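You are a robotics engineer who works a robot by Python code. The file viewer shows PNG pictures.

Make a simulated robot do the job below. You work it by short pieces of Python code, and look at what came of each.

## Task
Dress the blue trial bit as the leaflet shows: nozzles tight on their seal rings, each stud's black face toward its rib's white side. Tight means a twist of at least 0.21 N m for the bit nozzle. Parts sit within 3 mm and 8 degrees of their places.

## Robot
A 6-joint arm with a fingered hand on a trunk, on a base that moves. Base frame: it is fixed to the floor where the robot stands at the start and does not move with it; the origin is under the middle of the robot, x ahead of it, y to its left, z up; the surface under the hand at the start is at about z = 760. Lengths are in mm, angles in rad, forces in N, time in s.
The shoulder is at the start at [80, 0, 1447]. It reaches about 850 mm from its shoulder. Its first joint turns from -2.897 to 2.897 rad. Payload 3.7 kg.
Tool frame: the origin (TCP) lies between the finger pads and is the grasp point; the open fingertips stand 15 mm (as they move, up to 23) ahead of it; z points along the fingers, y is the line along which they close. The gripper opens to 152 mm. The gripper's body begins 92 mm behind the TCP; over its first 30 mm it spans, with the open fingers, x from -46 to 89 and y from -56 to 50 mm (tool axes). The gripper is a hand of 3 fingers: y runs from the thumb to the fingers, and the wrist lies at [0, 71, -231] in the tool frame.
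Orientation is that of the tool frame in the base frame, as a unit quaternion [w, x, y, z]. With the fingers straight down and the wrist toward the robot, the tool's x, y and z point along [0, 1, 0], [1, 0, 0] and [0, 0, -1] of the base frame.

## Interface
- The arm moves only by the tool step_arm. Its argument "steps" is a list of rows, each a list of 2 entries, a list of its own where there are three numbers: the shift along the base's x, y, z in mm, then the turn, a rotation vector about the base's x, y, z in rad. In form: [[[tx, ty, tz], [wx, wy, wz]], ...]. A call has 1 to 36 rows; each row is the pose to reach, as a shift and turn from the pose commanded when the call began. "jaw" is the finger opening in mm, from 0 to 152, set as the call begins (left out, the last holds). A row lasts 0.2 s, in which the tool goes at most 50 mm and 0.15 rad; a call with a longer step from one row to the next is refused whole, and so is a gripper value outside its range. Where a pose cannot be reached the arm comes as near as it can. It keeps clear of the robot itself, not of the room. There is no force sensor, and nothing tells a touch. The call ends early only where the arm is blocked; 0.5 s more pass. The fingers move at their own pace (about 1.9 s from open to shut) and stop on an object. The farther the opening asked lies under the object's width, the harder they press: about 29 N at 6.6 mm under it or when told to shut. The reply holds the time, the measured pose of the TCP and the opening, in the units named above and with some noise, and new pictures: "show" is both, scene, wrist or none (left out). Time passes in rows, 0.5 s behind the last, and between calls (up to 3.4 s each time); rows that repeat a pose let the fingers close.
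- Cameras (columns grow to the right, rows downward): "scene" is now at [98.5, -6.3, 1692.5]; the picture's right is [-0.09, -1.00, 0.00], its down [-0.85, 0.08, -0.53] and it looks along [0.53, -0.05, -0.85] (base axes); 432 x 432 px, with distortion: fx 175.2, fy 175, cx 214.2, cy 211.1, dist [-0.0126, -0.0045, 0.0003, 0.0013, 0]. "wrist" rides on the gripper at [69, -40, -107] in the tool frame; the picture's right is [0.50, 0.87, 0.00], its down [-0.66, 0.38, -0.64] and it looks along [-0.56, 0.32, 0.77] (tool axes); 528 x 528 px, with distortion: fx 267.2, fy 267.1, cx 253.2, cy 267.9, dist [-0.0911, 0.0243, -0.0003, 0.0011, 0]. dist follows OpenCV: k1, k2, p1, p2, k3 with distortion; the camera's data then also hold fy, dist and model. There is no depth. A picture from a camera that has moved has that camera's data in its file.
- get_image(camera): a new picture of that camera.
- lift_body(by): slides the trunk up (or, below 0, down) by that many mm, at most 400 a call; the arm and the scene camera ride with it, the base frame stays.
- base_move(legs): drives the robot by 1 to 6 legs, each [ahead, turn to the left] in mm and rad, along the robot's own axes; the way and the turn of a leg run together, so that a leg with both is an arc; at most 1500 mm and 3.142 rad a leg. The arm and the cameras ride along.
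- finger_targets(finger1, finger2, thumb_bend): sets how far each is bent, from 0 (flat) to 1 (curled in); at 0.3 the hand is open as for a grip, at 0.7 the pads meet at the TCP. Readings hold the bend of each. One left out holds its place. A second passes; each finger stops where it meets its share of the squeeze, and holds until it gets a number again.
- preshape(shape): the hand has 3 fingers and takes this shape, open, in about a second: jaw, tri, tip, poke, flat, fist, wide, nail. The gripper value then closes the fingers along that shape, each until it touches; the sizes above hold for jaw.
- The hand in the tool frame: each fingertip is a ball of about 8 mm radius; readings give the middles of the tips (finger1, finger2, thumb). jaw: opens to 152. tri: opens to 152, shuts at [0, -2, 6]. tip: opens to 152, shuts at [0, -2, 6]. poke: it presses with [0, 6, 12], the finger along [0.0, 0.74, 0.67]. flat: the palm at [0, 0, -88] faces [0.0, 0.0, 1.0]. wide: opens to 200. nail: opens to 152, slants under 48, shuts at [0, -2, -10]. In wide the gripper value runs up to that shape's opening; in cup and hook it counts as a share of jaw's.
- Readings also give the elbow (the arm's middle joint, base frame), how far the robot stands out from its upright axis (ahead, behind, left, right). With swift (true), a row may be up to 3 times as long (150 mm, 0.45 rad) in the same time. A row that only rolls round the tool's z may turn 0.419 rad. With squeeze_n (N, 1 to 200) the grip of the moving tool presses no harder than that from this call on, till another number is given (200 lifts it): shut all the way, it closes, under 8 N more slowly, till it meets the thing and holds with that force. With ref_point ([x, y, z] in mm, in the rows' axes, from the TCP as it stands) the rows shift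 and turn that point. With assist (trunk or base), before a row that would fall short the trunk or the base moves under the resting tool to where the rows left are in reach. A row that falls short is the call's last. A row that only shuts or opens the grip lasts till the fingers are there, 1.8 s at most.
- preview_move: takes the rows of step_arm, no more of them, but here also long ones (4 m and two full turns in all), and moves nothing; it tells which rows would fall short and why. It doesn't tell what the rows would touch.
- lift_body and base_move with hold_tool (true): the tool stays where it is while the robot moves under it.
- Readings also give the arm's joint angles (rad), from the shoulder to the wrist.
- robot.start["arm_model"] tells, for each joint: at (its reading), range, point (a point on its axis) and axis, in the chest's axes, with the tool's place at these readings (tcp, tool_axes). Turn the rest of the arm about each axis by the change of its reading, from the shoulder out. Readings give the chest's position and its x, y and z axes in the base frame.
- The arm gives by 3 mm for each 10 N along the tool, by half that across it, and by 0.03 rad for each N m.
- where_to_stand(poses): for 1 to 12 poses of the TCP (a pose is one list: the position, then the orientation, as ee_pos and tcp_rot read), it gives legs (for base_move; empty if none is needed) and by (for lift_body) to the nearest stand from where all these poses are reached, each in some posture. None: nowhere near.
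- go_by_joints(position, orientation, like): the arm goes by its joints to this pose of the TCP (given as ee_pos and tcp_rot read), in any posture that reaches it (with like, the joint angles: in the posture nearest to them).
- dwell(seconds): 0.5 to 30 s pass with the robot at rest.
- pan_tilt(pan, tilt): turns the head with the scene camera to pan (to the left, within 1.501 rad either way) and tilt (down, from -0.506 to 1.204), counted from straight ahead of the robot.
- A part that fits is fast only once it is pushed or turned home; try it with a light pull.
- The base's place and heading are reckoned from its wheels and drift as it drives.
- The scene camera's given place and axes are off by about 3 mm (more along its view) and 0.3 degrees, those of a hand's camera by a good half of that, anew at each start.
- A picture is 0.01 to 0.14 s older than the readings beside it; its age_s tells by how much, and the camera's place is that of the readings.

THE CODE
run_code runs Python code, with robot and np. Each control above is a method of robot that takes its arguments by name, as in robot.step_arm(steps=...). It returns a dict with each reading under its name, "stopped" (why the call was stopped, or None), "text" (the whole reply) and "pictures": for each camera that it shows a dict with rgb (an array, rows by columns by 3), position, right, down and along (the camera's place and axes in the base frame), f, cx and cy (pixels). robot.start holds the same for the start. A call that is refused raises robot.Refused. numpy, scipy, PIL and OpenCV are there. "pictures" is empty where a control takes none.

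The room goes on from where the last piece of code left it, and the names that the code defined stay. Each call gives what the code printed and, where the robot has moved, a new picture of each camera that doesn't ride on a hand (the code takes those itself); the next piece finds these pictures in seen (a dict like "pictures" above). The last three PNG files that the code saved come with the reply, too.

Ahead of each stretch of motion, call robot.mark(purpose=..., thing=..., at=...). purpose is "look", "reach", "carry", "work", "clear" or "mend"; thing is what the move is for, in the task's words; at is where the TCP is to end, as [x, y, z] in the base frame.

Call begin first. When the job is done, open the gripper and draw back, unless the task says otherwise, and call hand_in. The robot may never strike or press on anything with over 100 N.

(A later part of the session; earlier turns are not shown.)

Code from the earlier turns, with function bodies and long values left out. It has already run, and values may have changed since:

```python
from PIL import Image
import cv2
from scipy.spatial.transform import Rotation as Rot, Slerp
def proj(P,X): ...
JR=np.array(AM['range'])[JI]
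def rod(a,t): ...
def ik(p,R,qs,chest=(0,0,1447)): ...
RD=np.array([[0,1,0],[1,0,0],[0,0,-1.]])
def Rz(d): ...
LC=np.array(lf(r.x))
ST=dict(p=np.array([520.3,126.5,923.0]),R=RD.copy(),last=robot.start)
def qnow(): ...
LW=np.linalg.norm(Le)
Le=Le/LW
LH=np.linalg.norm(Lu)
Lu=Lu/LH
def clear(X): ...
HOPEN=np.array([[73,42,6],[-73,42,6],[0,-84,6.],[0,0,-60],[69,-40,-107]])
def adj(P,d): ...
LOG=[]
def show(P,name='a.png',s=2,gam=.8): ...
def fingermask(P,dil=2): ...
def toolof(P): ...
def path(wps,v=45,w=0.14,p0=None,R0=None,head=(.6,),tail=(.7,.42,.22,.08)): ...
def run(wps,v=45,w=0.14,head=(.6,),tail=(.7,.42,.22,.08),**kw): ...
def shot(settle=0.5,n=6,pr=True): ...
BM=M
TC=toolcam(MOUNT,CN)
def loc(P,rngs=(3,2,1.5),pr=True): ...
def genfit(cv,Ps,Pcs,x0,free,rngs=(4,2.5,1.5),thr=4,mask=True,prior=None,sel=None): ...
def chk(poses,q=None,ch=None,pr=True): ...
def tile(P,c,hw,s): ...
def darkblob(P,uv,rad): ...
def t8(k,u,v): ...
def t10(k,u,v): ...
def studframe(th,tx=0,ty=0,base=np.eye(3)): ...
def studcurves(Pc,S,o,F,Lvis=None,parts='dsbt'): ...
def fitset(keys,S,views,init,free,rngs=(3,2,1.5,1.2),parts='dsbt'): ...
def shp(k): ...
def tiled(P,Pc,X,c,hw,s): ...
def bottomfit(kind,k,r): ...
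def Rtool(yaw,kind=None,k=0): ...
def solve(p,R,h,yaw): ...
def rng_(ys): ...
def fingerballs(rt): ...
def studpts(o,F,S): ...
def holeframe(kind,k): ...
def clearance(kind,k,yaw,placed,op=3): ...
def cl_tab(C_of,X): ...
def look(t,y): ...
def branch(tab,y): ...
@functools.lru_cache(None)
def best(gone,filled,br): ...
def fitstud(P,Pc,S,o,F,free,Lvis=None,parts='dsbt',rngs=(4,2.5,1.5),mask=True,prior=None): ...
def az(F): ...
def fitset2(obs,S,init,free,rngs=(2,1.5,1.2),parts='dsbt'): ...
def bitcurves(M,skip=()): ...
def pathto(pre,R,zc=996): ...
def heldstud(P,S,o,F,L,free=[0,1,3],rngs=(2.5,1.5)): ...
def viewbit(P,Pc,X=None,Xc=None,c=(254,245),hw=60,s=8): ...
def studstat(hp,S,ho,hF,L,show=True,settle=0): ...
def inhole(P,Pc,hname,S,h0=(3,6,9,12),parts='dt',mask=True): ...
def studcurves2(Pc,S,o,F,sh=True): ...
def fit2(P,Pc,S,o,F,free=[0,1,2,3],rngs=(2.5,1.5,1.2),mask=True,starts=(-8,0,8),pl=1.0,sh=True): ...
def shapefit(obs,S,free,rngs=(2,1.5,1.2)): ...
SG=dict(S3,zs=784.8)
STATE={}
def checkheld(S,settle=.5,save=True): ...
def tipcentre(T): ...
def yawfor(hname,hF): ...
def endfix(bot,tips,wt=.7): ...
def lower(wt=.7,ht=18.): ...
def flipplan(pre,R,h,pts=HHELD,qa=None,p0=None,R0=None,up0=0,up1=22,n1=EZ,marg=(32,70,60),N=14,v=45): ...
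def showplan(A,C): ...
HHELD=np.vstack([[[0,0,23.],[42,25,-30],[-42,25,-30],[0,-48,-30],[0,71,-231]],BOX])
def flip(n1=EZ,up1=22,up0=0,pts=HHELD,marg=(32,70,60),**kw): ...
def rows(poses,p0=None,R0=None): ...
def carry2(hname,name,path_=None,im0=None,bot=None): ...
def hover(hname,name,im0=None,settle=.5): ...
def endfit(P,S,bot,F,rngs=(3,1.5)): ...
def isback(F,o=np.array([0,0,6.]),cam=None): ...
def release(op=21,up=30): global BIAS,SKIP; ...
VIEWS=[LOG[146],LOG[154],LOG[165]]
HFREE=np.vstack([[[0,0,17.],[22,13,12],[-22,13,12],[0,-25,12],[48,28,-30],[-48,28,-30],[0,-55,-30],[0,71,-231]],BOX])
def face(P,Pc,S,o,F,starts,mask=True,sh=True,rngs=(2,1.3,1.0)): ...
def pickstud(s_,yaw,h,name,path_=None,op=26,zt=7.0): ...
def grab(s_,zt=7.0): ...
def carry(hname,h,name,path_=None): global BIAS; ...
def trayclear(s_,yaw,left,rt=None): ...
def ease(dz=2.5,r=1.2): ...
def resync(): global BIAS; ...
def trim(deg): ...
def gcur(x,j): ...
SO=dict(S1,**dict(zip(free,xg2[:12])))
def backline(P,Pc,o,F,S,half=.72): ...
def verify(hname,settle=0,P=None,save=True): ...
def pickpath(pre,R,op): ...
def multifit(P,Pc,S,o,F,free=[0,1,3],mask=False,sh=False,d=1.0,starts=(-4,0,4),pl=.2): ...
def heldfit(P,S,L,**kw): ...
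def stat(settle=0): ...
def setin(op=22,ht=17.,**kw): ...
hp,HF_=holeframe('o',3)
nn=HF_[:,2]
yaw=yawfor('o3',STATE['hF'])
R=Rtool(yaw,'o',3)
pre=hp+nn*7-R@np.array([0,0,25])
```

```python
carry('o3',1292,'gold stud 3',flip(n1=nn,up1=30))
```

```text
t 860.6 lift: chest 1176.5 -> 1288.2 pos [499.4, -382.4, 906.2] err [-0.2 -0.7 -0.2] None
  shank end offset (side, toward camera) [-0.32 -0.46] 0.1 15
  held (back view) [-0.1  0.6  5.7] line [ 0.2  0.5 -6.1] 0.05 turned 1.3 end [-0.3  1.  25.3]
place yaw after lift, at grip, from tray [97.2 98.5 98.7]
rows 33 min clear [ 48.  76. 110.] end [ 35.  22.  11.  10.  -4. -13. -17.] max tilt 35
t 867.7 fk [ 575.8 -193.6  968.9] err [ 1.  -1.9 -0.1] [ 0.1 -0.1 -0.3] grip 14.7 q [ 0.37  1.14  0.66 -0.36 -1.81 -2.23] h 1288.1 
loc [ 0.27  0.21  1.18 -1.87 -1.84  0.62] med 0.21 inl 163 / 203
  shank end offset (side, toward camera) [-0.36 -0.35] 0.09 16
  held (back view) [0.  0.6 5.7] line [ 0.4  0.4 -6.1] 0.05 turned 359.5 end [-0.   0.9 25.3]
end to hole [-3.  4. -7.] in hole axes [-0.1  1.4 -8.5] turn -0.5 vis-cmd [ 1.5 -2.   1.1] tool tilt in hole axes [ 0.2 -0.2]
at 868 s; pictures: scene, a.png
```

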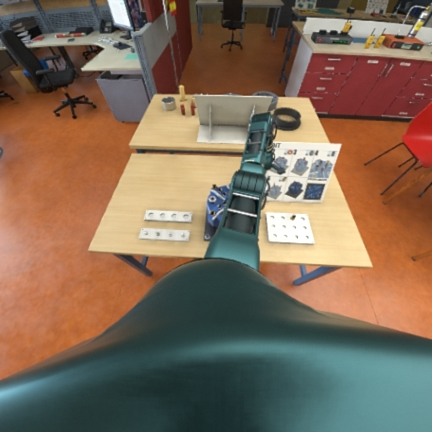

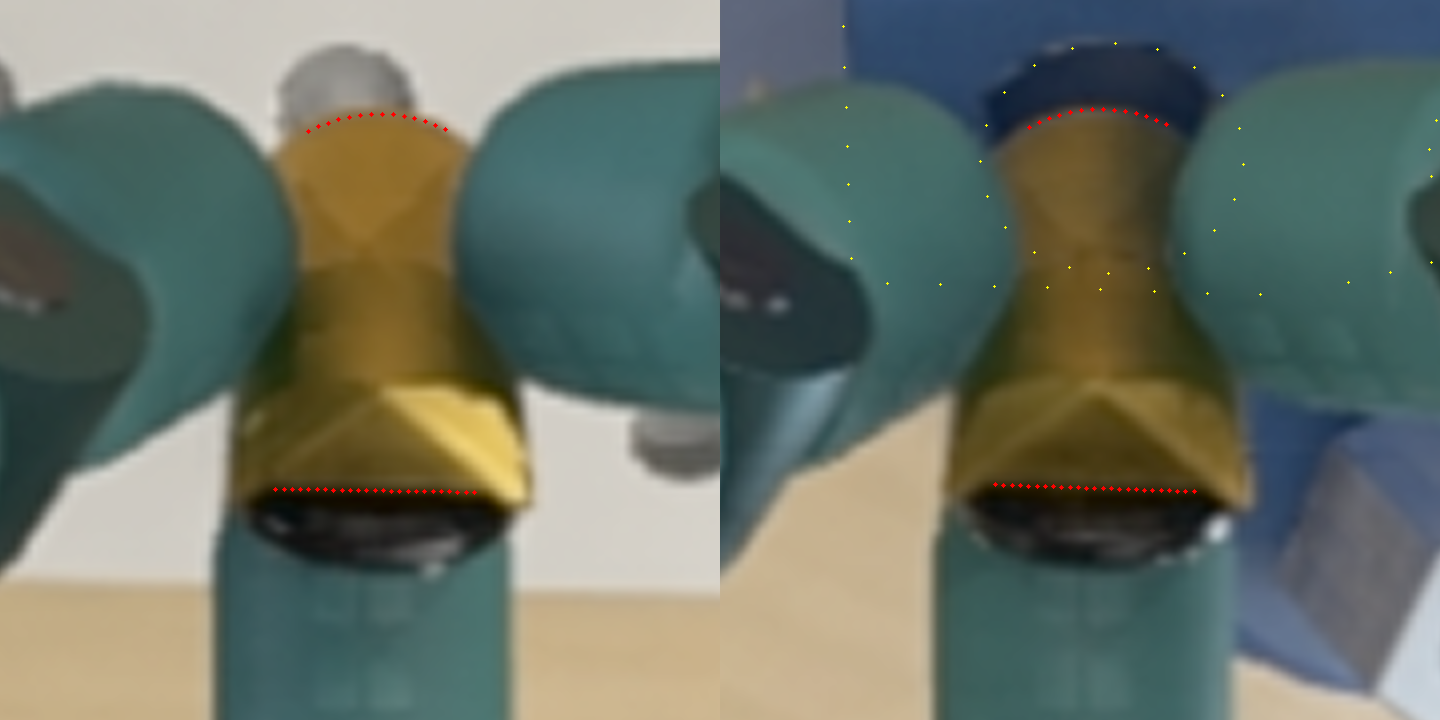

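```python
def rimfix(wt=.7):
    hname=STATE['hname']; hp,HF_=holeframe(hname[0],int(hname[1])); P=STATE['P']; Pc=adj(P,P['d']); v=Pc['position']-hp; ex,ey,ez=HF_.T
    ac=np.arctan2(v@ey,v@ex); an=ac+np.radians(np.linspace(-58,58,24)); side=-np.sin(ac)*ex+np.cos(ac)*ey; fw=np.cos(ac)*ex+np.sin(ac)*ey
    cv=lambda x:(hp+side*x[0]+fw*x[1]+(BM['rg']+.3)*(np.cos(an)[:,None]*ex+np.sin(an)[:,None]*ey),-np.sin(an)[:,None]*ex+np.cos(an)[:,None]*ey)
    x,e,n=genfit(cv,[P],[Pc],[0,0],[0,1],rngs=(2,1.5),thr=2,mask=True,prior=lambda z:z*.3); print('rim offset',x.round(2),e,n)
    if n>=14: P['d']=P['d'].copy(); P['d'][:3]-=side*np.clip(x[0],-1,1)*wt
rimfix(); P,Pc=setin(op=21)
```

```text
rim offset [ 0.48 -0.29] 0.15 23
end [ 0.1  0.8 25. ] lat [-0.5  0.8  0.5] gap 8.7 total 16.8
t 870.5 fk [ 570.8 -186.   955.3] err [ 0.9 -1.1  1. ] [ 0.1 -0.2 -0.2] grip 14.8 q [ 0.36  1.08  0.74 -0.36 -1.83 -2.23] h 1288.1 
tool-hole [-0.6 -0.8 17.5] give [-0.2 -0.1  0.5] stud in tool [0.  0.6 5.7] shoulder over hole [ 0.  -0.3 11.4] turn 1.9 0.0 [ 0.2  0.4 -6.1] grip 14.8
entered
t 871.6 fk [ 570.4 -185.8  955.4] err [ 0.5 -0.9  1.1] [ 0.1 -0.1 -0.2] grip 22.7 q [ 0.36  1.08  0.74 -0.36 -1.83 -2.23] h 1288.1 
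t 873.1 fk [ 577.7 -196.1  982.9] err [-0.  -0.4  1.7] [ 0.1 -0.2 -0.3] grip 24.4 q [ 0.37  1.17  0.65 -0.36 -1.82 -2.24] h 1288.1 
loc [ 0.27  0.09  0.77 -1.75 -2.09  2.78] med 0.24 inl 161 / 208
o3 back view: shoulder height 4.3 turn 2.0 resid 0.05
at 873 s; pictures: scene, a.png
```

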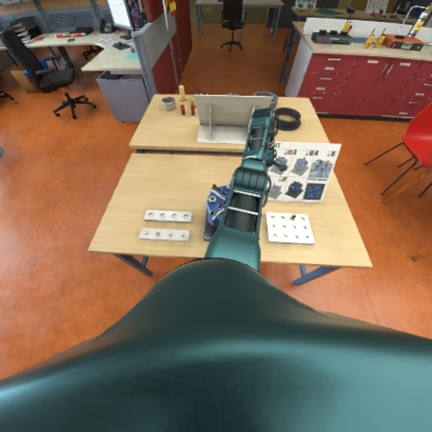

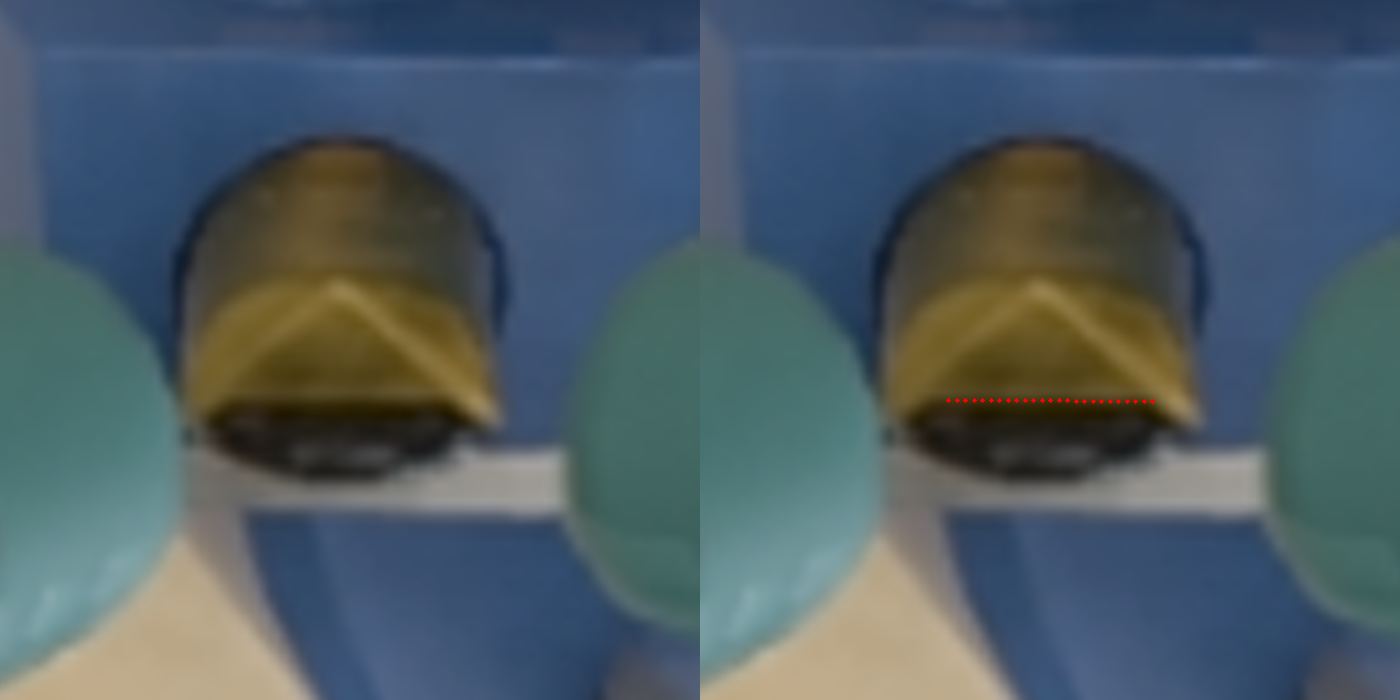

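```python
resync(); pickstud('g2',54,1135,'gold stud 4',zt=5.5)
```

```text
ik 0.0 0.09 clear [ 24.  37.  54.  77. 106. 135. 152. 163. 167. 168.] 130.0
t 875.7 fk [ 492.5 -430.9  980. ] err [0.5 1.8 0.7] [ 0.2  0.  -0.1] grip 30.2 q [ 0.69  1.15  0.67 -0.7  -1.73 -1.78] h 1288.1 
t 877.9 lift: chest 1288.1 -> 1139.0 pos [492.0, -430.1, 828.6] err [-0.1  2.6  2.4] None
stud [ 492.8 -432.6  786.6] face 180.3 (tray fit 181.0) 47.5 front move [ -0.5  -2.1 -35.2]
t 880.2 fk [ 493.  -432.2  791.1] err [1.4 2.6 0.1] [ 0.1 -0.  -0.1] grip 30.1 q [ 0.69  1.14  0.54 -0.7  -1.62 -1.69] h 1138.9 
left [-0.6 -0.8  1. ] face 182.4 43.8 tips [[20.2, 11.4, 5.5], [-19.7, 11.5, 5.6], [0.4, -23.5, 6.2]]
t 880.9 fk [ 492.1 -433.   791.4] err [0.5 1.8 0.4] [ 0.1  0.  -0.1] grip 14.9 q [ 0.69  1.14  0.54 -0.7  -1.62 -1.69] h 1138.9 
held [-0.1  0.1  4.8] face 185.9 37.5 tips [[14.9, 8.0, 7.0], [-15.1, 9.1, 6.3], [-0.3, -15.1, 6.1]] grip 14.9
at 881 s; pictures: scene, a.png
```

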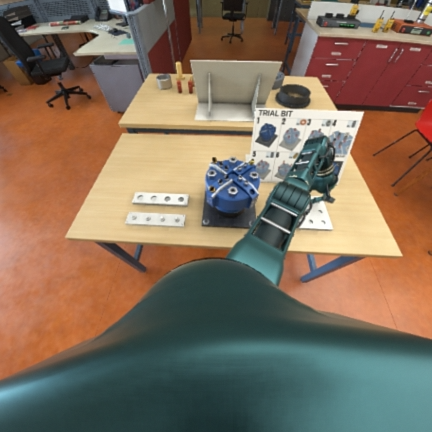

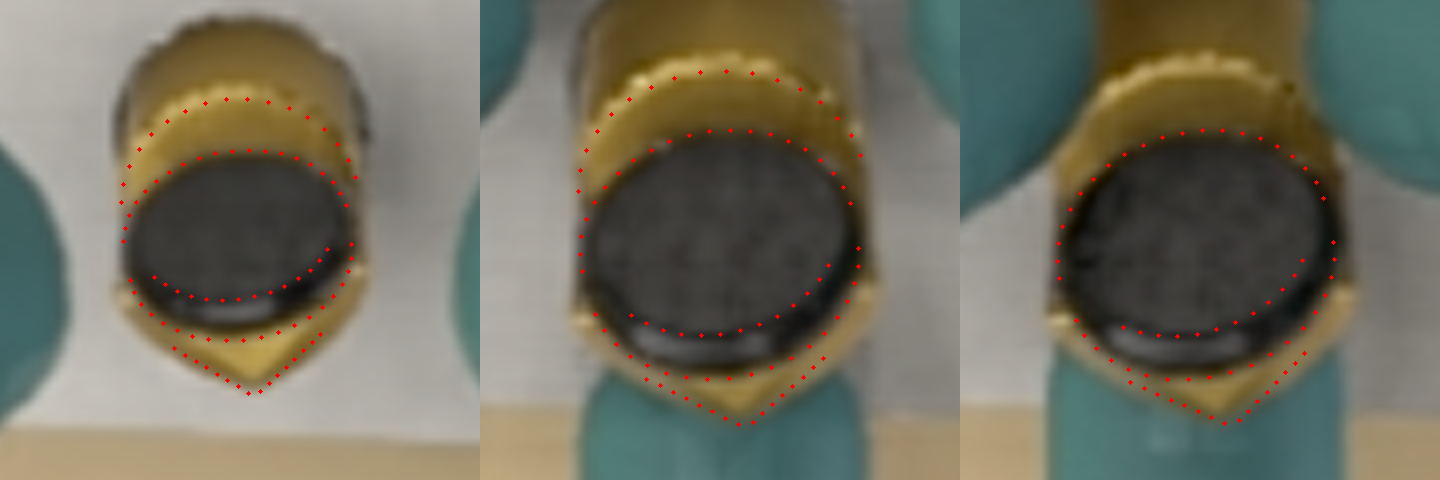

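```python
STATE['hF']=STATE['rel0']; PG=LOG[-1]
carry('o2',1385,'gold stud 4',flip(n1=holeframe('o',2)[1][:,2],up1=30))
```

```text
t 885.1 lift: chest 1138.9 -> 1381.7 pos [491.6, -431.0, 1036.7] err [ 0.   3.8 -0.4] None
   top fits [(np.float64(41.8), -0.3), (np.float64(41.6), -0.2), (np.float64(39.4), 1.8), (np.float64(38.9), 3.6), (np.float64(38.1), -7.4)]
  shank end offset (side, toward camera) [ 0.28 -0.42] 0.08 16
  held [-0.4  0.7  4.8] end [-0.8  0.7 24.4] score 41.8
place yaw after lift, at grip, from tray [179.  178.7 178.7]
rows 37 min clear [ 47. 152. 164.] end [ 37.  21.   8.  10.  -5. -14. -17.] max tilt 47
t 892.8 fk [ 429.8 -168.3  971. ] err [ 1.6  1.7 -0.9] [-0.1  0.1  0.1] grip 15.2 q [ 0.83  0.07  2.06  0.86 -1.42  2.63] h 1381.7 
t 893.3 fk [ 429.8 -168.2  968. ] err [ 0.3  1.4 -0.7] [-0.1  0.1  0.1] grip 15.2 q [ 0.83  0.07  2.05  0.86 -1.41  2.62] h 1381.7 
loc [-0.16 -0.29 -0.1  -0.51  1.17 -0.73] med 0.23 inl 171 / 206
   top fits [(np.float64(40.4), 2.6), (np.float64(40.4), 2.6), (np.float64(39.8), 2.3), (np.float64(39.6), 0.6), (np.float64(39.5), 0.8)]
  shank end offset (side, toward camera) [0.39 0.32] 0.07 16
  held [-0.5  1.1  4.8] end [-0.4  0.7 24.4] score 40.4
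end to hole [ 3.1  2.3 -5.6] in hole axes [-0.   1.  -6.7] turn 2.7 vis-cmd [ 0.   1.1 -0.4] tool tilt in hole axes [ 0.1 -0.2]
at 894 s; pictures: scene, a.png
```

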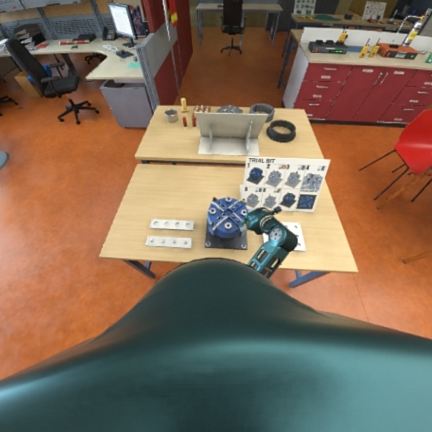

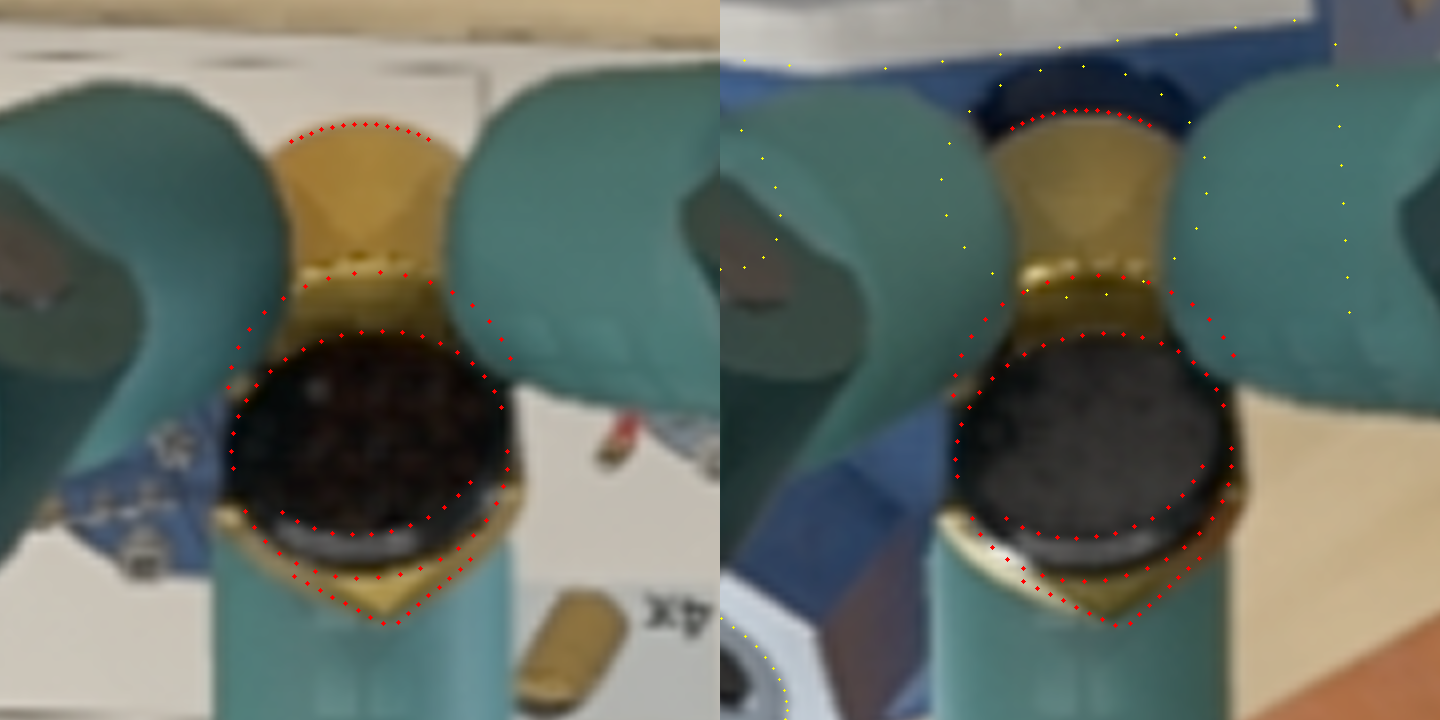

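```python
STATE['turn']=0.; STATE['hF']=STATE['rel0']
rimfix(); P,Pc=setin(op=21)
```

```text
rim offset [-0.52  0.84] 0.26 13
end [-0.6  0.8 24.7] lat [0.8 0.4 0.4] gap 6.4 total 14.1
t 895.9 fk [ 436.4 -163.7  956.4] err [ 0.9  1.8 -0.1] [-0.3  0.2  0. ] grip 15.0 q [ 0.8   0.06  2.02  0.85 -1.36  2.61] h 1381.3 
   top fits [(np.float64(39.8), 0.2), (np.float64(39.8), -0.3), (np.float64(39.7), 0.3), (np.float64(39.6), 1.0), (np.float64(39.4), 1.0)]
tool-hole [ 0.9  0.4 17.7] give [-0.1  0.1  0.7] stud in tool [-0.8  1.   4.8] shoulder over hole [ 0.   0.1 13.4] turn 0.4 39.8 61 grip 15.0
entered
t 897.0 fk [ 436.7 -163.4  955.8] err [ 1.2  2.1 -0.6] [-0.2  0.1  0.1] grip 23.6 q [ 0.8   0.06  2.02  0.85 -1.36  2.61] h 1380.7 
t 898.5 fk [ 425.5 -171.1  983.1] err [ 0.8  2.2 -0.2] [-0.2  0.   0. ] grip 24.1 q [ 0.85  0.09  2.1   0.87 -1.46  2.66] h 1380.7 
loc [-0.51  0.55  0.84 -0.68  1.15  0.58] med 0.27 inl 193 / 226
o2 shoulder in hole axes [ 0.  -0.6  5. ] turn -1.6 score 41.9 60 [-6.8 -7.  -7.1 -7.  -1.6]
at 898 s; pictures: scene, a.png
```

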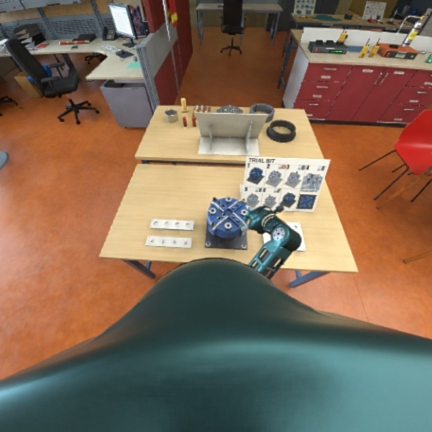

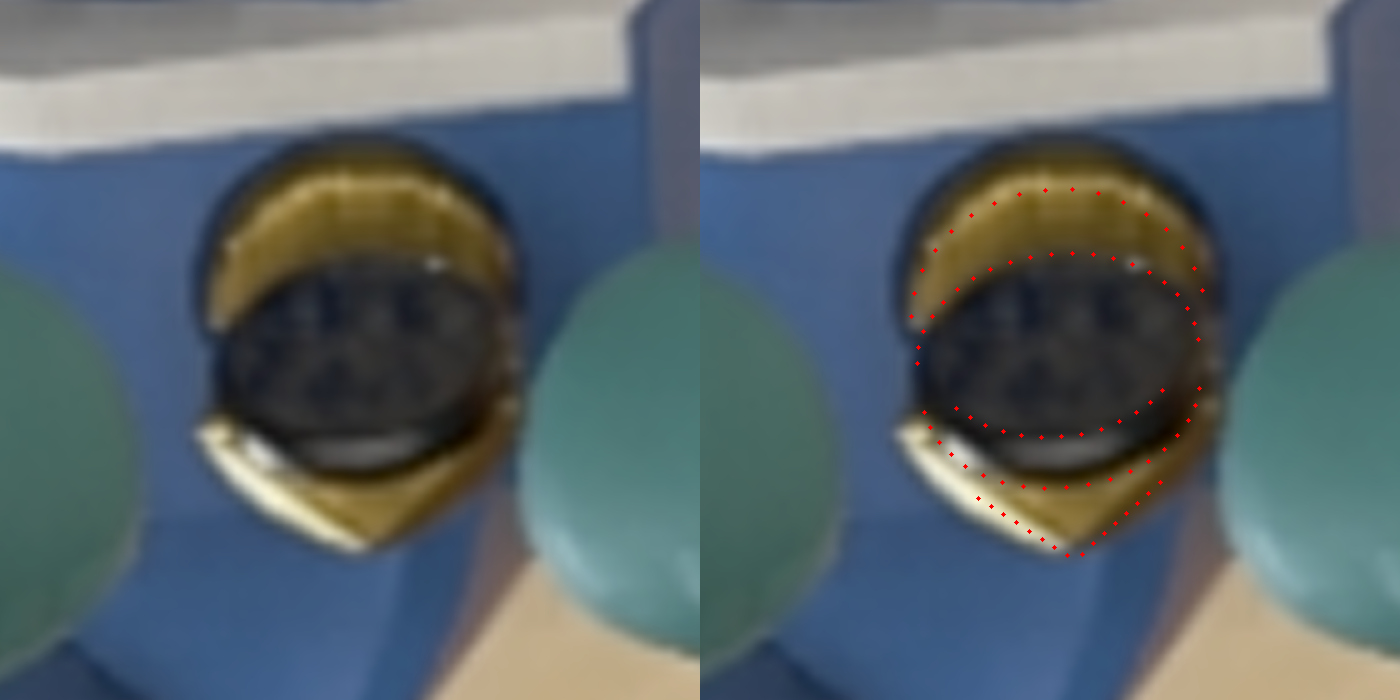

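```python
resync(); h=ST['last']['chest position'][2]; ch=np.array([0,-1,h]); best=[]
cb=np.array([BM['cx'],BM['cy'],BM['zr']])
for yaw in(170,180,190,200,210):
    for tl in(10,18,25):
        R0_=Rz(yaw)@RD; ax=R0_@np.array([.5,.866,0])
        for sg in(1,-1):
            R=rod(ax,sg*np.radians(tl))@R0_; al=R@TC['along']
            if al[2]>-.8: continue
            up=-(R@TC['down']); d=al*np.cos(np.radians(12))+up*np.sin(np.radians(12)); cam=cb-d*215; p=cam-R@TC['position']
            q,e=ik(p,R,qnow(),ch)
            if e<.3:
                m=np.minimum(q-JR[:,0],JR[:,1]-q).min(); C=clear(p+np.vstack([HOPEN,HHELD[1:]])@R.T).min(0); best.append((np.abs(q-qnow()).max(),yaw,tl,round(m,2),p.round(),C.round(),np.degrees(np.arccos(-d[2])).round(),R))
for b in sorted(best,key=lambda b:b[0]): print(np.round(b[0],2),b[1:7])
```

```text
0.5 (210, 10, np.float64(0.27), array([ 519., -110., 1032.]), array([ 47., 235., 237.]), np.float64(18.0))
0.52 (210, 18, np.float64(0.37), array([ 508., -104., 1032.]), array([ 36., 248., 226.]), np.float64(10.0))
0.54 (200, 10, np.float64(0.32), array([ 518., -111., 1032.]), array([ 47., 222., 237.]), np.float64(18.0))
0.55 (210, 25, np.float64(0.31), array([ 499.,  -99., 1031.]), array([ 25., 259., 215.]), np.float64(3.0))
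0.59 (200, 18, np.float64(0.39), array([ 509., -103., 1032.]), array([ 36., 236., 226.]), np.float64(10.0))
0.66 (200, 25, np.float64(0.3), array([ 501.,  -97., 1031.]), array([ 25., 248., 215.]), np.float64(3.0))
0.67 (190, 10, np.float64(0.25), array([ 517., -111., 1032.]), array([ 47., 211., 237.]), np.float64(18.0))
0.78 (190, 18, np.float64(0.29), array([ 510., -102., 1032.]), array([ 36., 224., 226.]), np.float64(10.0))
0.82 (180, 10, np.float64(0.11), array([ 516., -112., 1032.]), array([ 47., 201., 237.]), np.float64(18.0))
0.89 (190, 25, np.float64(0.3), array([ 503.,  -94., 1031.]), array([ 25., 236., 215.]), np.float64(3.0))
0.96 (180, 18, np.float64(0.13), array([ 510., -102., 1032.]), array([ 36., 215., 226.]), np.float64(10.0))
1.1 (180, 25, np.float64(0.13), array([ 505.,  -93., 1031.]), array([ 25., 226., 215.]), np.float64(3.0))
at 898 s; pictures: none, as the robot has not moved
```

```python
R0_=Rz(205)@RD; ax=R0_@np.array([.5,.866,0]); R=min([rod(ax,sg*np.radians(14))@R0_ for sg in(1,-1)],key=lambda R:(R@TC['along'])[2])
al=R@TC['along']; up=-(R@TC['down']); d=al*np.cos(np.radians(12))+up*np.sin(np.radians(12)); p=cb-d*238-R@TC['position']
Rm=Slerp([0,1],Rot.from_matrix([ST['R'],R])); W=[(ST['p']+[4,3,40],Rm(.3).as_matrix()),(p,R)]
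A=path(W); print(p.round(),chk(A,pr=False)[:2],[int(clear(a+HFREE@b.T)[:,0].min()) for a,b in A],clear(p+HOPEN@R.T).min(0))
robot.mark(purpose='clear',thing='blue trial bit',at=p.round().tolist())
run(W,jaw=152,squeeze_n=200)
PF=shot(.5,n=12); Pc=loc(PF); show(PF,'a.png',2)
c=proj(Pc,cb); Image.fromarray(tile(PF,c,140,5)).save('b.png')
```

```text
[ 518. -110. 1055.] (np.float64(6.228565994773674e-13), np.float64(0.26030121295466513)) [21, 43, 56, 67, 71, 72, 72, 72] [ 63.732 239.501 253.732]
t 900.6 fk [ 518.1 -110.  1053.6] err [ 0.   0.2 -1.4] [ 0.3  0.1 -0.1] grip 151.2 q [ 0.32  0.39  2.11  0.41 -1.73  2.54] h 1380.7 
shot 235 fk [ 518.1 -110.4 1054.2] fk-cmd [-0.  -0.2 -0.8] grip 151.2 tips [[72.4, 41.9, 5.4], [-73.2, 41.6, 6.2], [-0.1, -83.5, 5.9]]
loc [0.15 0.33 1.23 0.39 0.82 0.52] med 0.11 inl 286 / 292
at 901 s; pictures: scene, a.png, b.png
```

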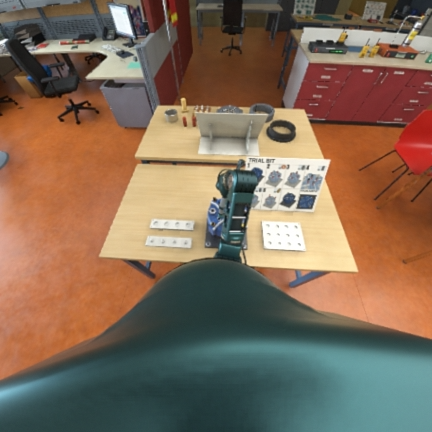

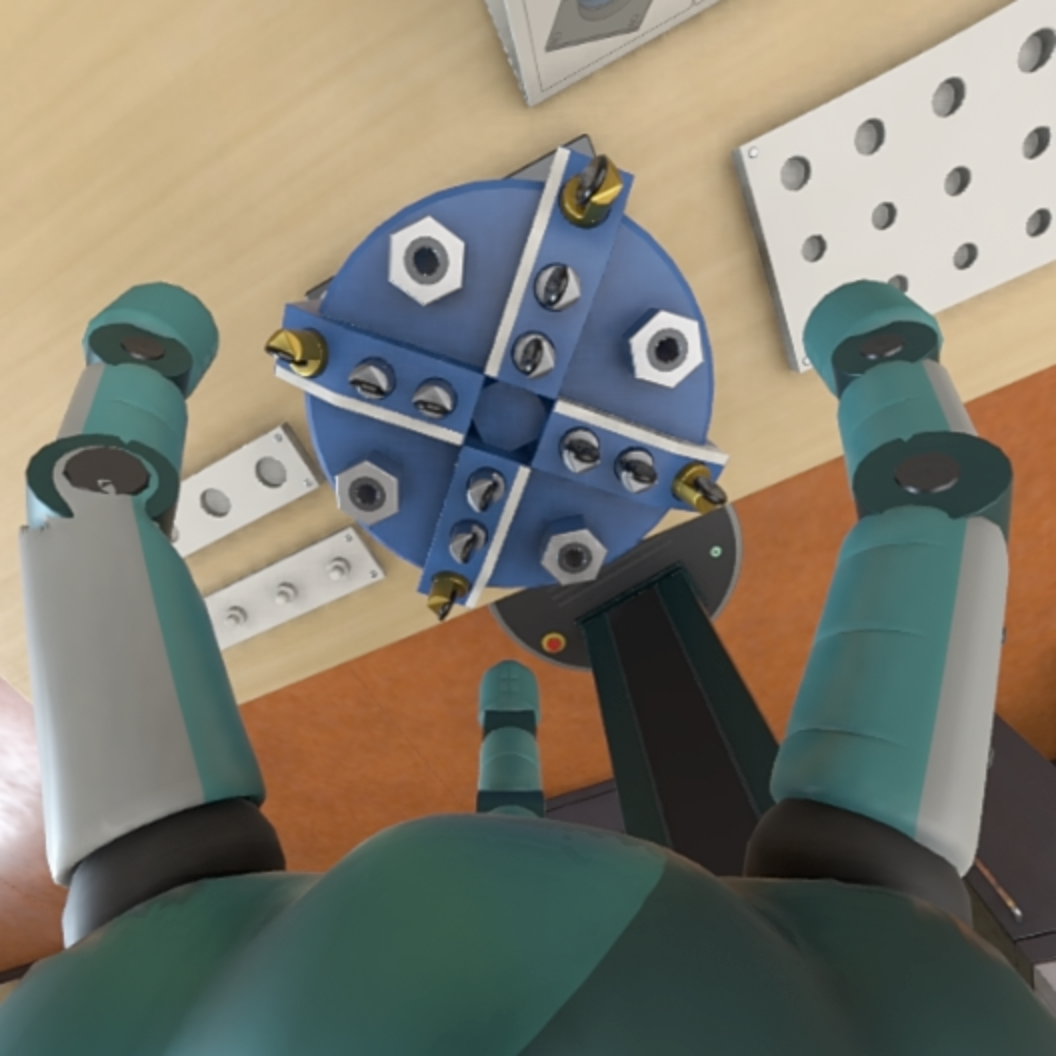

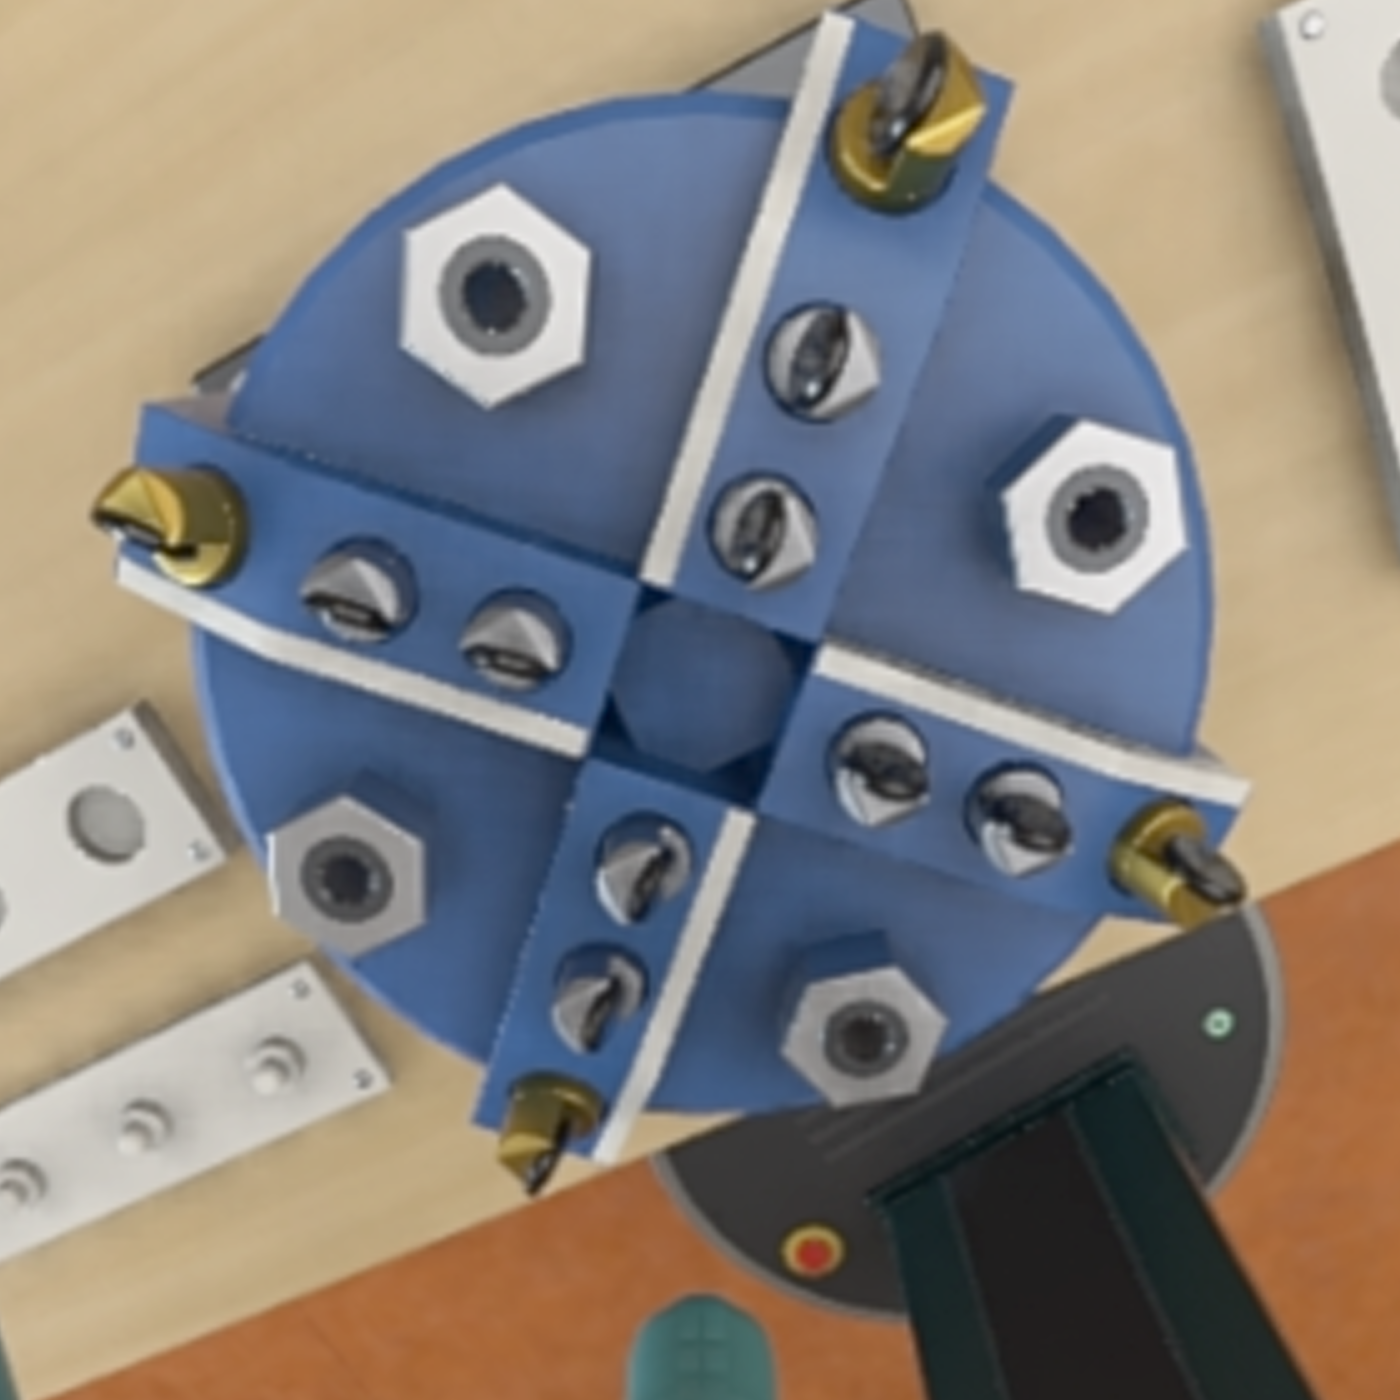

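```python
ims=[]
for kind in'imo':
    row=[]
    for k in range(4):
        hn=kind+str(k); S=SO if kind=='o' else SG; hp,HF_=holeframe(kind,k); out=[]
        for P in [PF]+VIEWS[3:]:
            i=[j for j,Q in enumerate(LOG) if Q is P][0]; Q=adj(P,P['d']); c=hp+HF_[:,2]*12; dd=(c-Q['position'])@Q['along']
            order=['i0','i1','i2','i3','m2','m3','m0','m1','o0','o1','o3','o2']
            if P is not PF and [j for j,V in enumerate(VIEWS) if V is P][0]<order.index(hn): continue
            if dd<20: continue
            uv=proj(Q,c); r=int(12*267/dd)
            if not(r<uv[0]<527-r and r<uv[1]<390-r) or fingermask(P,1)[int(uv[1])-r:int(uv[1])+r,int(uv[0])-r:int(uv[0])+r].mean()>.08: continue
            b=max((fit2(P,Q,S,hp+HF_[:,2]*h_,HF_,[0,1,2,3],starts=(-8,0,8),pl=4.,rngs=(2,1.3,1.0)) for h_ in(3.5,5.5)),key=lambda r:r[3]); f=HF_.T@b[1][:,0]
            if P is PF: row.append(tiled(P,Q,b[5],uv,20,8))
            if b[3]>38: out.append((round(float(np.degrees(np.arctan2(f[1],f[0]))),1),round(float((b[0]-hp)@HF_[:,2]),1)))
        print(hn,'median turn, height',np.median(out,0).round(1) if out else None,out)
    ims.append(np.hstack(row))
Image.fromarray(np.vstack(ims)).save('a.png')
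# leaflet from stored pictures
cen=LC[0]+Le*LW/2+Lu*LH/2; sc=[]
for i,P in enumerate(LOG):
    X=np.array([LC[0]+Le*LW*a+Lu*LH*b for a in np.linspace(.05,.95,8) for b in np.linspace(.05,.8,4)]); dd=(X-P['position'])@P['along']
    if dd.min()<30: continue
    uv=proj(P,X); ok=(uv[:,0]>0)&(uv[:,0]<527)&(uv[:,1]>0)&(uv[:,1]<400); ui=np.clip(uv,0,527).astype(int); ok&=~fingermask(P,2)[ui[:,1],ui[:,0]]; sc.append((round(ok.mean(),2),i,int(dd.mean())))
print(sorted(sc)[-6:]); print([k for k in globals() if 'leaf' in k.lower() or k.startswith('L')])
```

```text
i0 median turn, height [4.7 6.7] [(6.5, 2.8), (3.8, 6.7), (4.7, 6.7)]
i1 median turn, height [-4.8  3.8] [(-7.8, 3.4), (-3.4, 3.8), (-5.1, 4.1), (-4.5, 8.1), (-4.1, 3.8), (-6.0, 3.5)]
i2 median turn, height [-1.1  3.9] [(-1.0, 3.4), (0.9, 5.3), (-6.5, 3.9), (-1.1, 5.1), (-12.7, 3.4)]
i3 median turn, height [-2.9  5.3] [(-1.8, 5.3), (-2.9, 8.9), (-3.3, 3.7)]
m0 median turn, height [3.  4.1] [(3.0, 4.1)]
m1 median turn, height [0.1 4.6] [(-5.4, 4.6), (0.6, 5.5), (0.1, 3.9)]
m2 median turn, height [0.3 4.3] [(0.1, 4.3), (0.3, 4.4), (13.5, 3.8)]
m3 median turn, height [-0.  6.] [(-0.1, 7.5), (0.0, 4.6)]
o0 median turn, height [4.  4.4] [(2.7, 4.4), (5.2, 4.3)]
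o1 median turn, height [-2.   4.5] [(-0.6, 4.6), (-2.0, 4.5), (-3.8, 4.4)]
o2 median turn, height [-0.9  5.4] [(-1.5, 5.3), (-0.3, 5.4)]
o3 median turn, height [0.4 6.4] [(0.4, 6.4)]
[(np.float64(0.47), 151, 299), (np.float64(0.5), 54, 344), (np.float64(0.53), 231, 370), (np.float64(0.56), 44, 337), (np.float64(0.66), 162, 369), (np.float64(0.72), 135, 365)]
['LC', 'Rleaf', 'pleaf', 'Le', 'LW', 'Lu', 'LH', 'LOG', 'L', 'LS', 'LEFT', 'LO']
at 901 s; pictures: a.png
```

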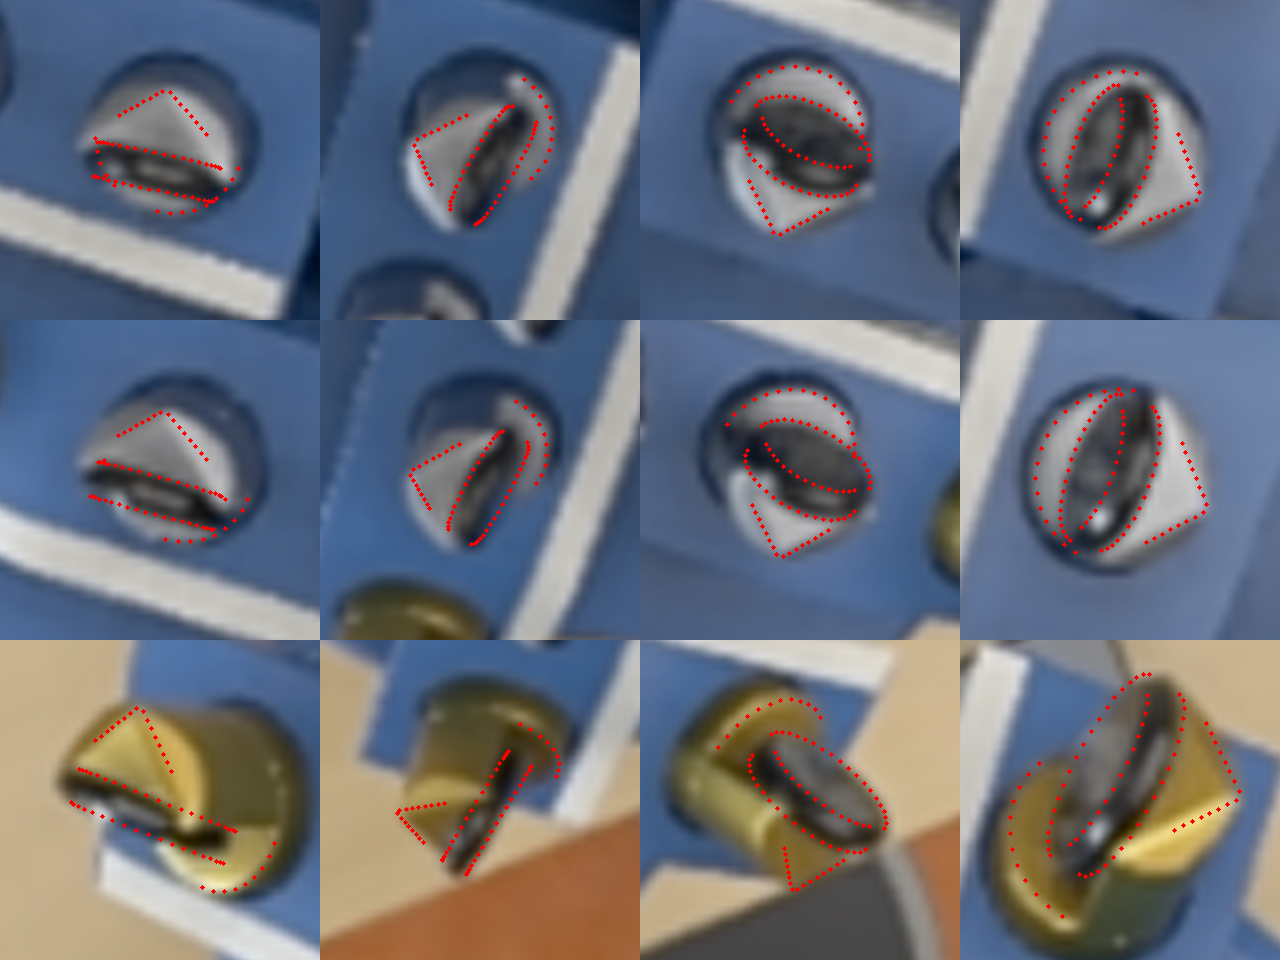

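```python
first={hn:[j for j,Q in enumerate(LOG) if Q is VIEWS[k]][0] for k,hn in enumerate(order)}; print(first)
def views_of(hn,maxd=260):
    hp,HF_=holeframe(hn[0],int(hn[1])); out=[]
    for i in range(first[hn],len(LOG)):
        P=LOG[i]
        if 'd' not in P or toolof(P)[0][1]<-260: continue
        Q=adj(P,P['d']); c=hp+HF_[:,2]*13; dd=(c-Q['position'])@Q['along']
        if dd<20 or dd>maxd: continue
        uv=proj(Q,c); r=int(10*267/dd)
        if not(r<uv[0]<527-r and r<uv[1]<390-r) or fingermask(P,1)[int(uv[1])-r:int(uv[1])+r,int(uv[0])-r:int(uv[0])+r].mean()>.06: continue
        v=HF_.T@(Q['position']-c); out.append((i,int(dd),int(np.degrees(np.arctan2(v[1],v[0]))),int(np.degrees(np.arctan2(v[2],np.hypot(*v[:2]))))))
    return out
def rect(i,hn,z=16.,half=13,s=14):
    """picture resampled on the plane of the stud's top; face direction is to the right"""
    P=LOG[i]; Q=adj(P,P['d']); hp,HF_=holeframe(hn[0],int(hn[1])); g=np.arange(-half,half,1/s); xx,yy=np.meshgrid(g,-g)
    uv=proj(Q,(hp+HF_[:,2]*z+xx[...,None]*HF_[:,0]+yy[...,None]*HF_[:,1]).reshape(-1,3)).reshape(len(g),len(g),2).astype(np.float32)
    im=cv2.remap(((P['rgb']/255.)**.75*255).astype(np.uint8),uv[...,0],uv[...,1],cv2.INTER_CUBIC); return im
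rowsI=[]
for hn in('i0','i1'):
    V=views_of(hn); print(hn,V); hp,HF_=holeframe(hn[0],int(hn[1])); pick=sorted(V,key=lambda v:v[1]/np.sin(np.radians(v[3]))**2)[:5]; print(' shown',pick); row=[]
    for v in pick:
        im=rect(v[0],hn); 
        for x in(-1.2,): cv2.line(im,(int((13+x)*14),0),(int((13+x)*14),363),(255,0,0),1)
        cv2.line(im,(0,182),(363,182),(255,0,0),1); row.append(im)
    rowsI.append(np.hstack(row))
    for v in V:
        if abs(v[2])>115:
            Q=adj(LOG[v[0]],LOG[v[0]]['d']); F,cl,e,X=backline(LOG[v[0]],Q,hp+HF_[:,2]*4,HF_,SG); f=HF_.T@F[:,0]; print('  backline',v,round(float(np.degrees(np.arctan2(f[1],f[0]))),1),e.round(2),(HF_.T@(cl-hp)).round(1))
Image.fromarray(np.vstack(rowsI)).save('a.png')
```

```text
{'i0': 146, 'i1': 154, 'i2': 165, 'i3': 174, 'm2': 181, 'm3': 190, 'm0': 197, 'm1': 204, 'o0': 213, 'o1': 220, 'o3': 227, 'o2': 234}
i0 [(146, 156, 68, 59), (153, 161, 68, 42), (154, 183, 68, 48), (163, 122, 162, 60), (164, 114, 161, 57), (165, 134, 160, 62), (171, 164, 106, 46), (202, 110, 134, 75), (203, 98, 132, 73), (204, 120, 128, 74), (220, 125, 12, 60), (232, 195, 112, 25), (233, 184, 113, 23), (234, 206, 111, 28), (235, 216, 165, 75)]
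 shown [(203, 98, 132, 73), (202, 110, 134, 75), (204, 120, 128, 74), (164, 114, 161, 57), (163, 122, 162, 60)]
  backline (163, 122, 162, 60) 5.0 0.05 [-1.8 -0.  15.8]
  backline (164, 114, 161, 57) 4.6 0.05 [-1.8 -0.  15.8]
  backline (165, 134, 160, 62) 5.2 0.05 [-1.8 -0.  15.8]
  backline (202, 110, 134, 75) 3.7 0.1 [-1.9 -0.  15.8]
  backline (203, 98, 132, 73) 3.0 0.05 [-1.9 -0.  15.8]
  backline (204, 120, 128, 74) 3.9 0.05 [-1.9 -0.  15.8]
  backline (235, 216, 165, 75) 5.3 0.05 [-1.6 -0.  15.8]
i1 [(154, 159, -9, 59), (172, 136, 29, 53), (174, 149, 29, 57), (179, 187, 39, 40), (180, 178, 41, 37), (181, 201, 41, 44), (195, 184, 135, 41), (196, 174, 134, 38), (197, 195, 134, 44), (202, 132, 99, 66), (204, 140, 93, 68), (218, 124, -106, 70), (219, 114, -108, 71), (220, 136, -104, 70), (225, 189, 66, 26), (226, 177, 65, 24), (227, 200, 66, 29), (235, 234, 102, 68)]
 shown [(219, 114, -108, 71), (218, 124, -106, 70), (220, 136, -104, 70), (202, 132, 99, 66), (204, 140, 93, 68)]
  backline (195, 184, 135, 41) -7.9 0.05 [-1.8  0.  15.8]
  backline (196, 174, 134, 38) -4.3 0.1 [-1.7  0.  15.8]
  backline (197, 195, 134, 44) -7.2 0.1 [-1.7  0.  15.8]
at 901 s; pictures: a.png
```

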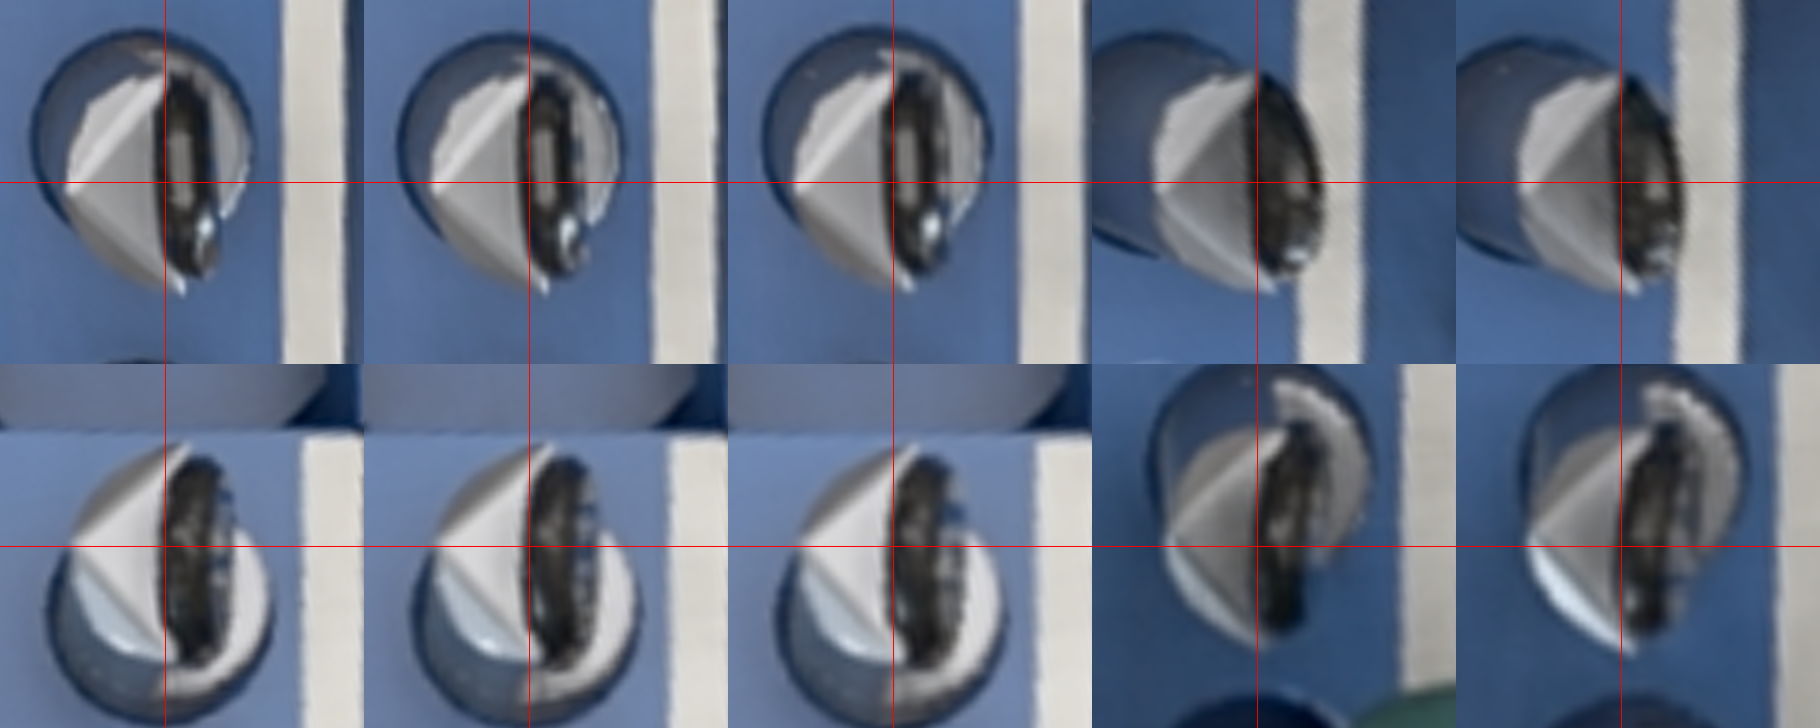

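```python
cols=[]
for hn in('i2','i3','m0','m1','m2','m3','o0','o1','o2','o3'):
    V=views_of(hn); pick=sorted(V,key=lambda v:v[1]/np.sin(np.radians(v[3]))**2)[:1]+[V[-1]]; print(hn,pick); col=[]
    for v in pick:
        im=rect(v[0],hn,z=16.5 if hn[0]=='o' else 16,half=15,s=12); cv2.line(im,(166,0),(166,359),(255,0,0),1); cv2.line(im,(0,180),(359,180),(255,0,0),1); cv2.putText(im,hn,(5,25),0,.9,(255,255,0),2); col.append(im)
    cols.append(np.vstack(col))
Image.fromarray(np.vstack([np.hstack(cols[:5]),np.hstack(cols[5:])])).save('a.png')
out=[]
for i in(135,162):
    P=LOG[i]; a,b=np.meshgrid(np.arange(0,LW,.33),np.arange(LH,0,-.33)); uv=proj(P,(LC[0]+a[...,None]*Le+b[...,None]*Lu).reshape(-1,3)).reshape(*a.shape,2).astype(np.float32)
    out.append(cv2.remap(P['rgb'],uv[...,0],uv[...,1],cv2.INTER_CUBIC))
Image.fromarray(np.vstack(out)).save('b.png')
```

```text
i2 [(203, 101, 61, 67), (235, 226, 43, 70)]
i3 [(202, 92, 40, 84), (235, 208, -51, 82)]
m0 [(203, 97, 113, 63), (235, 212, 143, 72)]
m1 [(219, 120, -133, 81), (235, 245, 99, 62)]
m2 [(203, 102, 71, 57), (235, 229, 55, 66)]
m3 [(235, 197, 9, 85), (235, 197, 9, 85)]
code177:4: RuntimeWarning: divide by zero encountered in scalar divide
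  V=views_of(hn); pick=sorted(V,key=lambda v:v[1]/np.sin(np.radians(v[3]))**2)[:1]+[V[-1]]; print(hn,pick); col=[]
o0 [(213, 159, -158, 60), (235, 215, 107, 43)]
o1 [(220, 159, 99, 59), (234, 259, 52, 7)]
o2 [(234, 159, -4, 60), (235, 242, 74, 35)]
o3 [(227, 160, -178, 59), (235, 188, 82, 53)]
at 901 s; pictures: a.png, b.png
```

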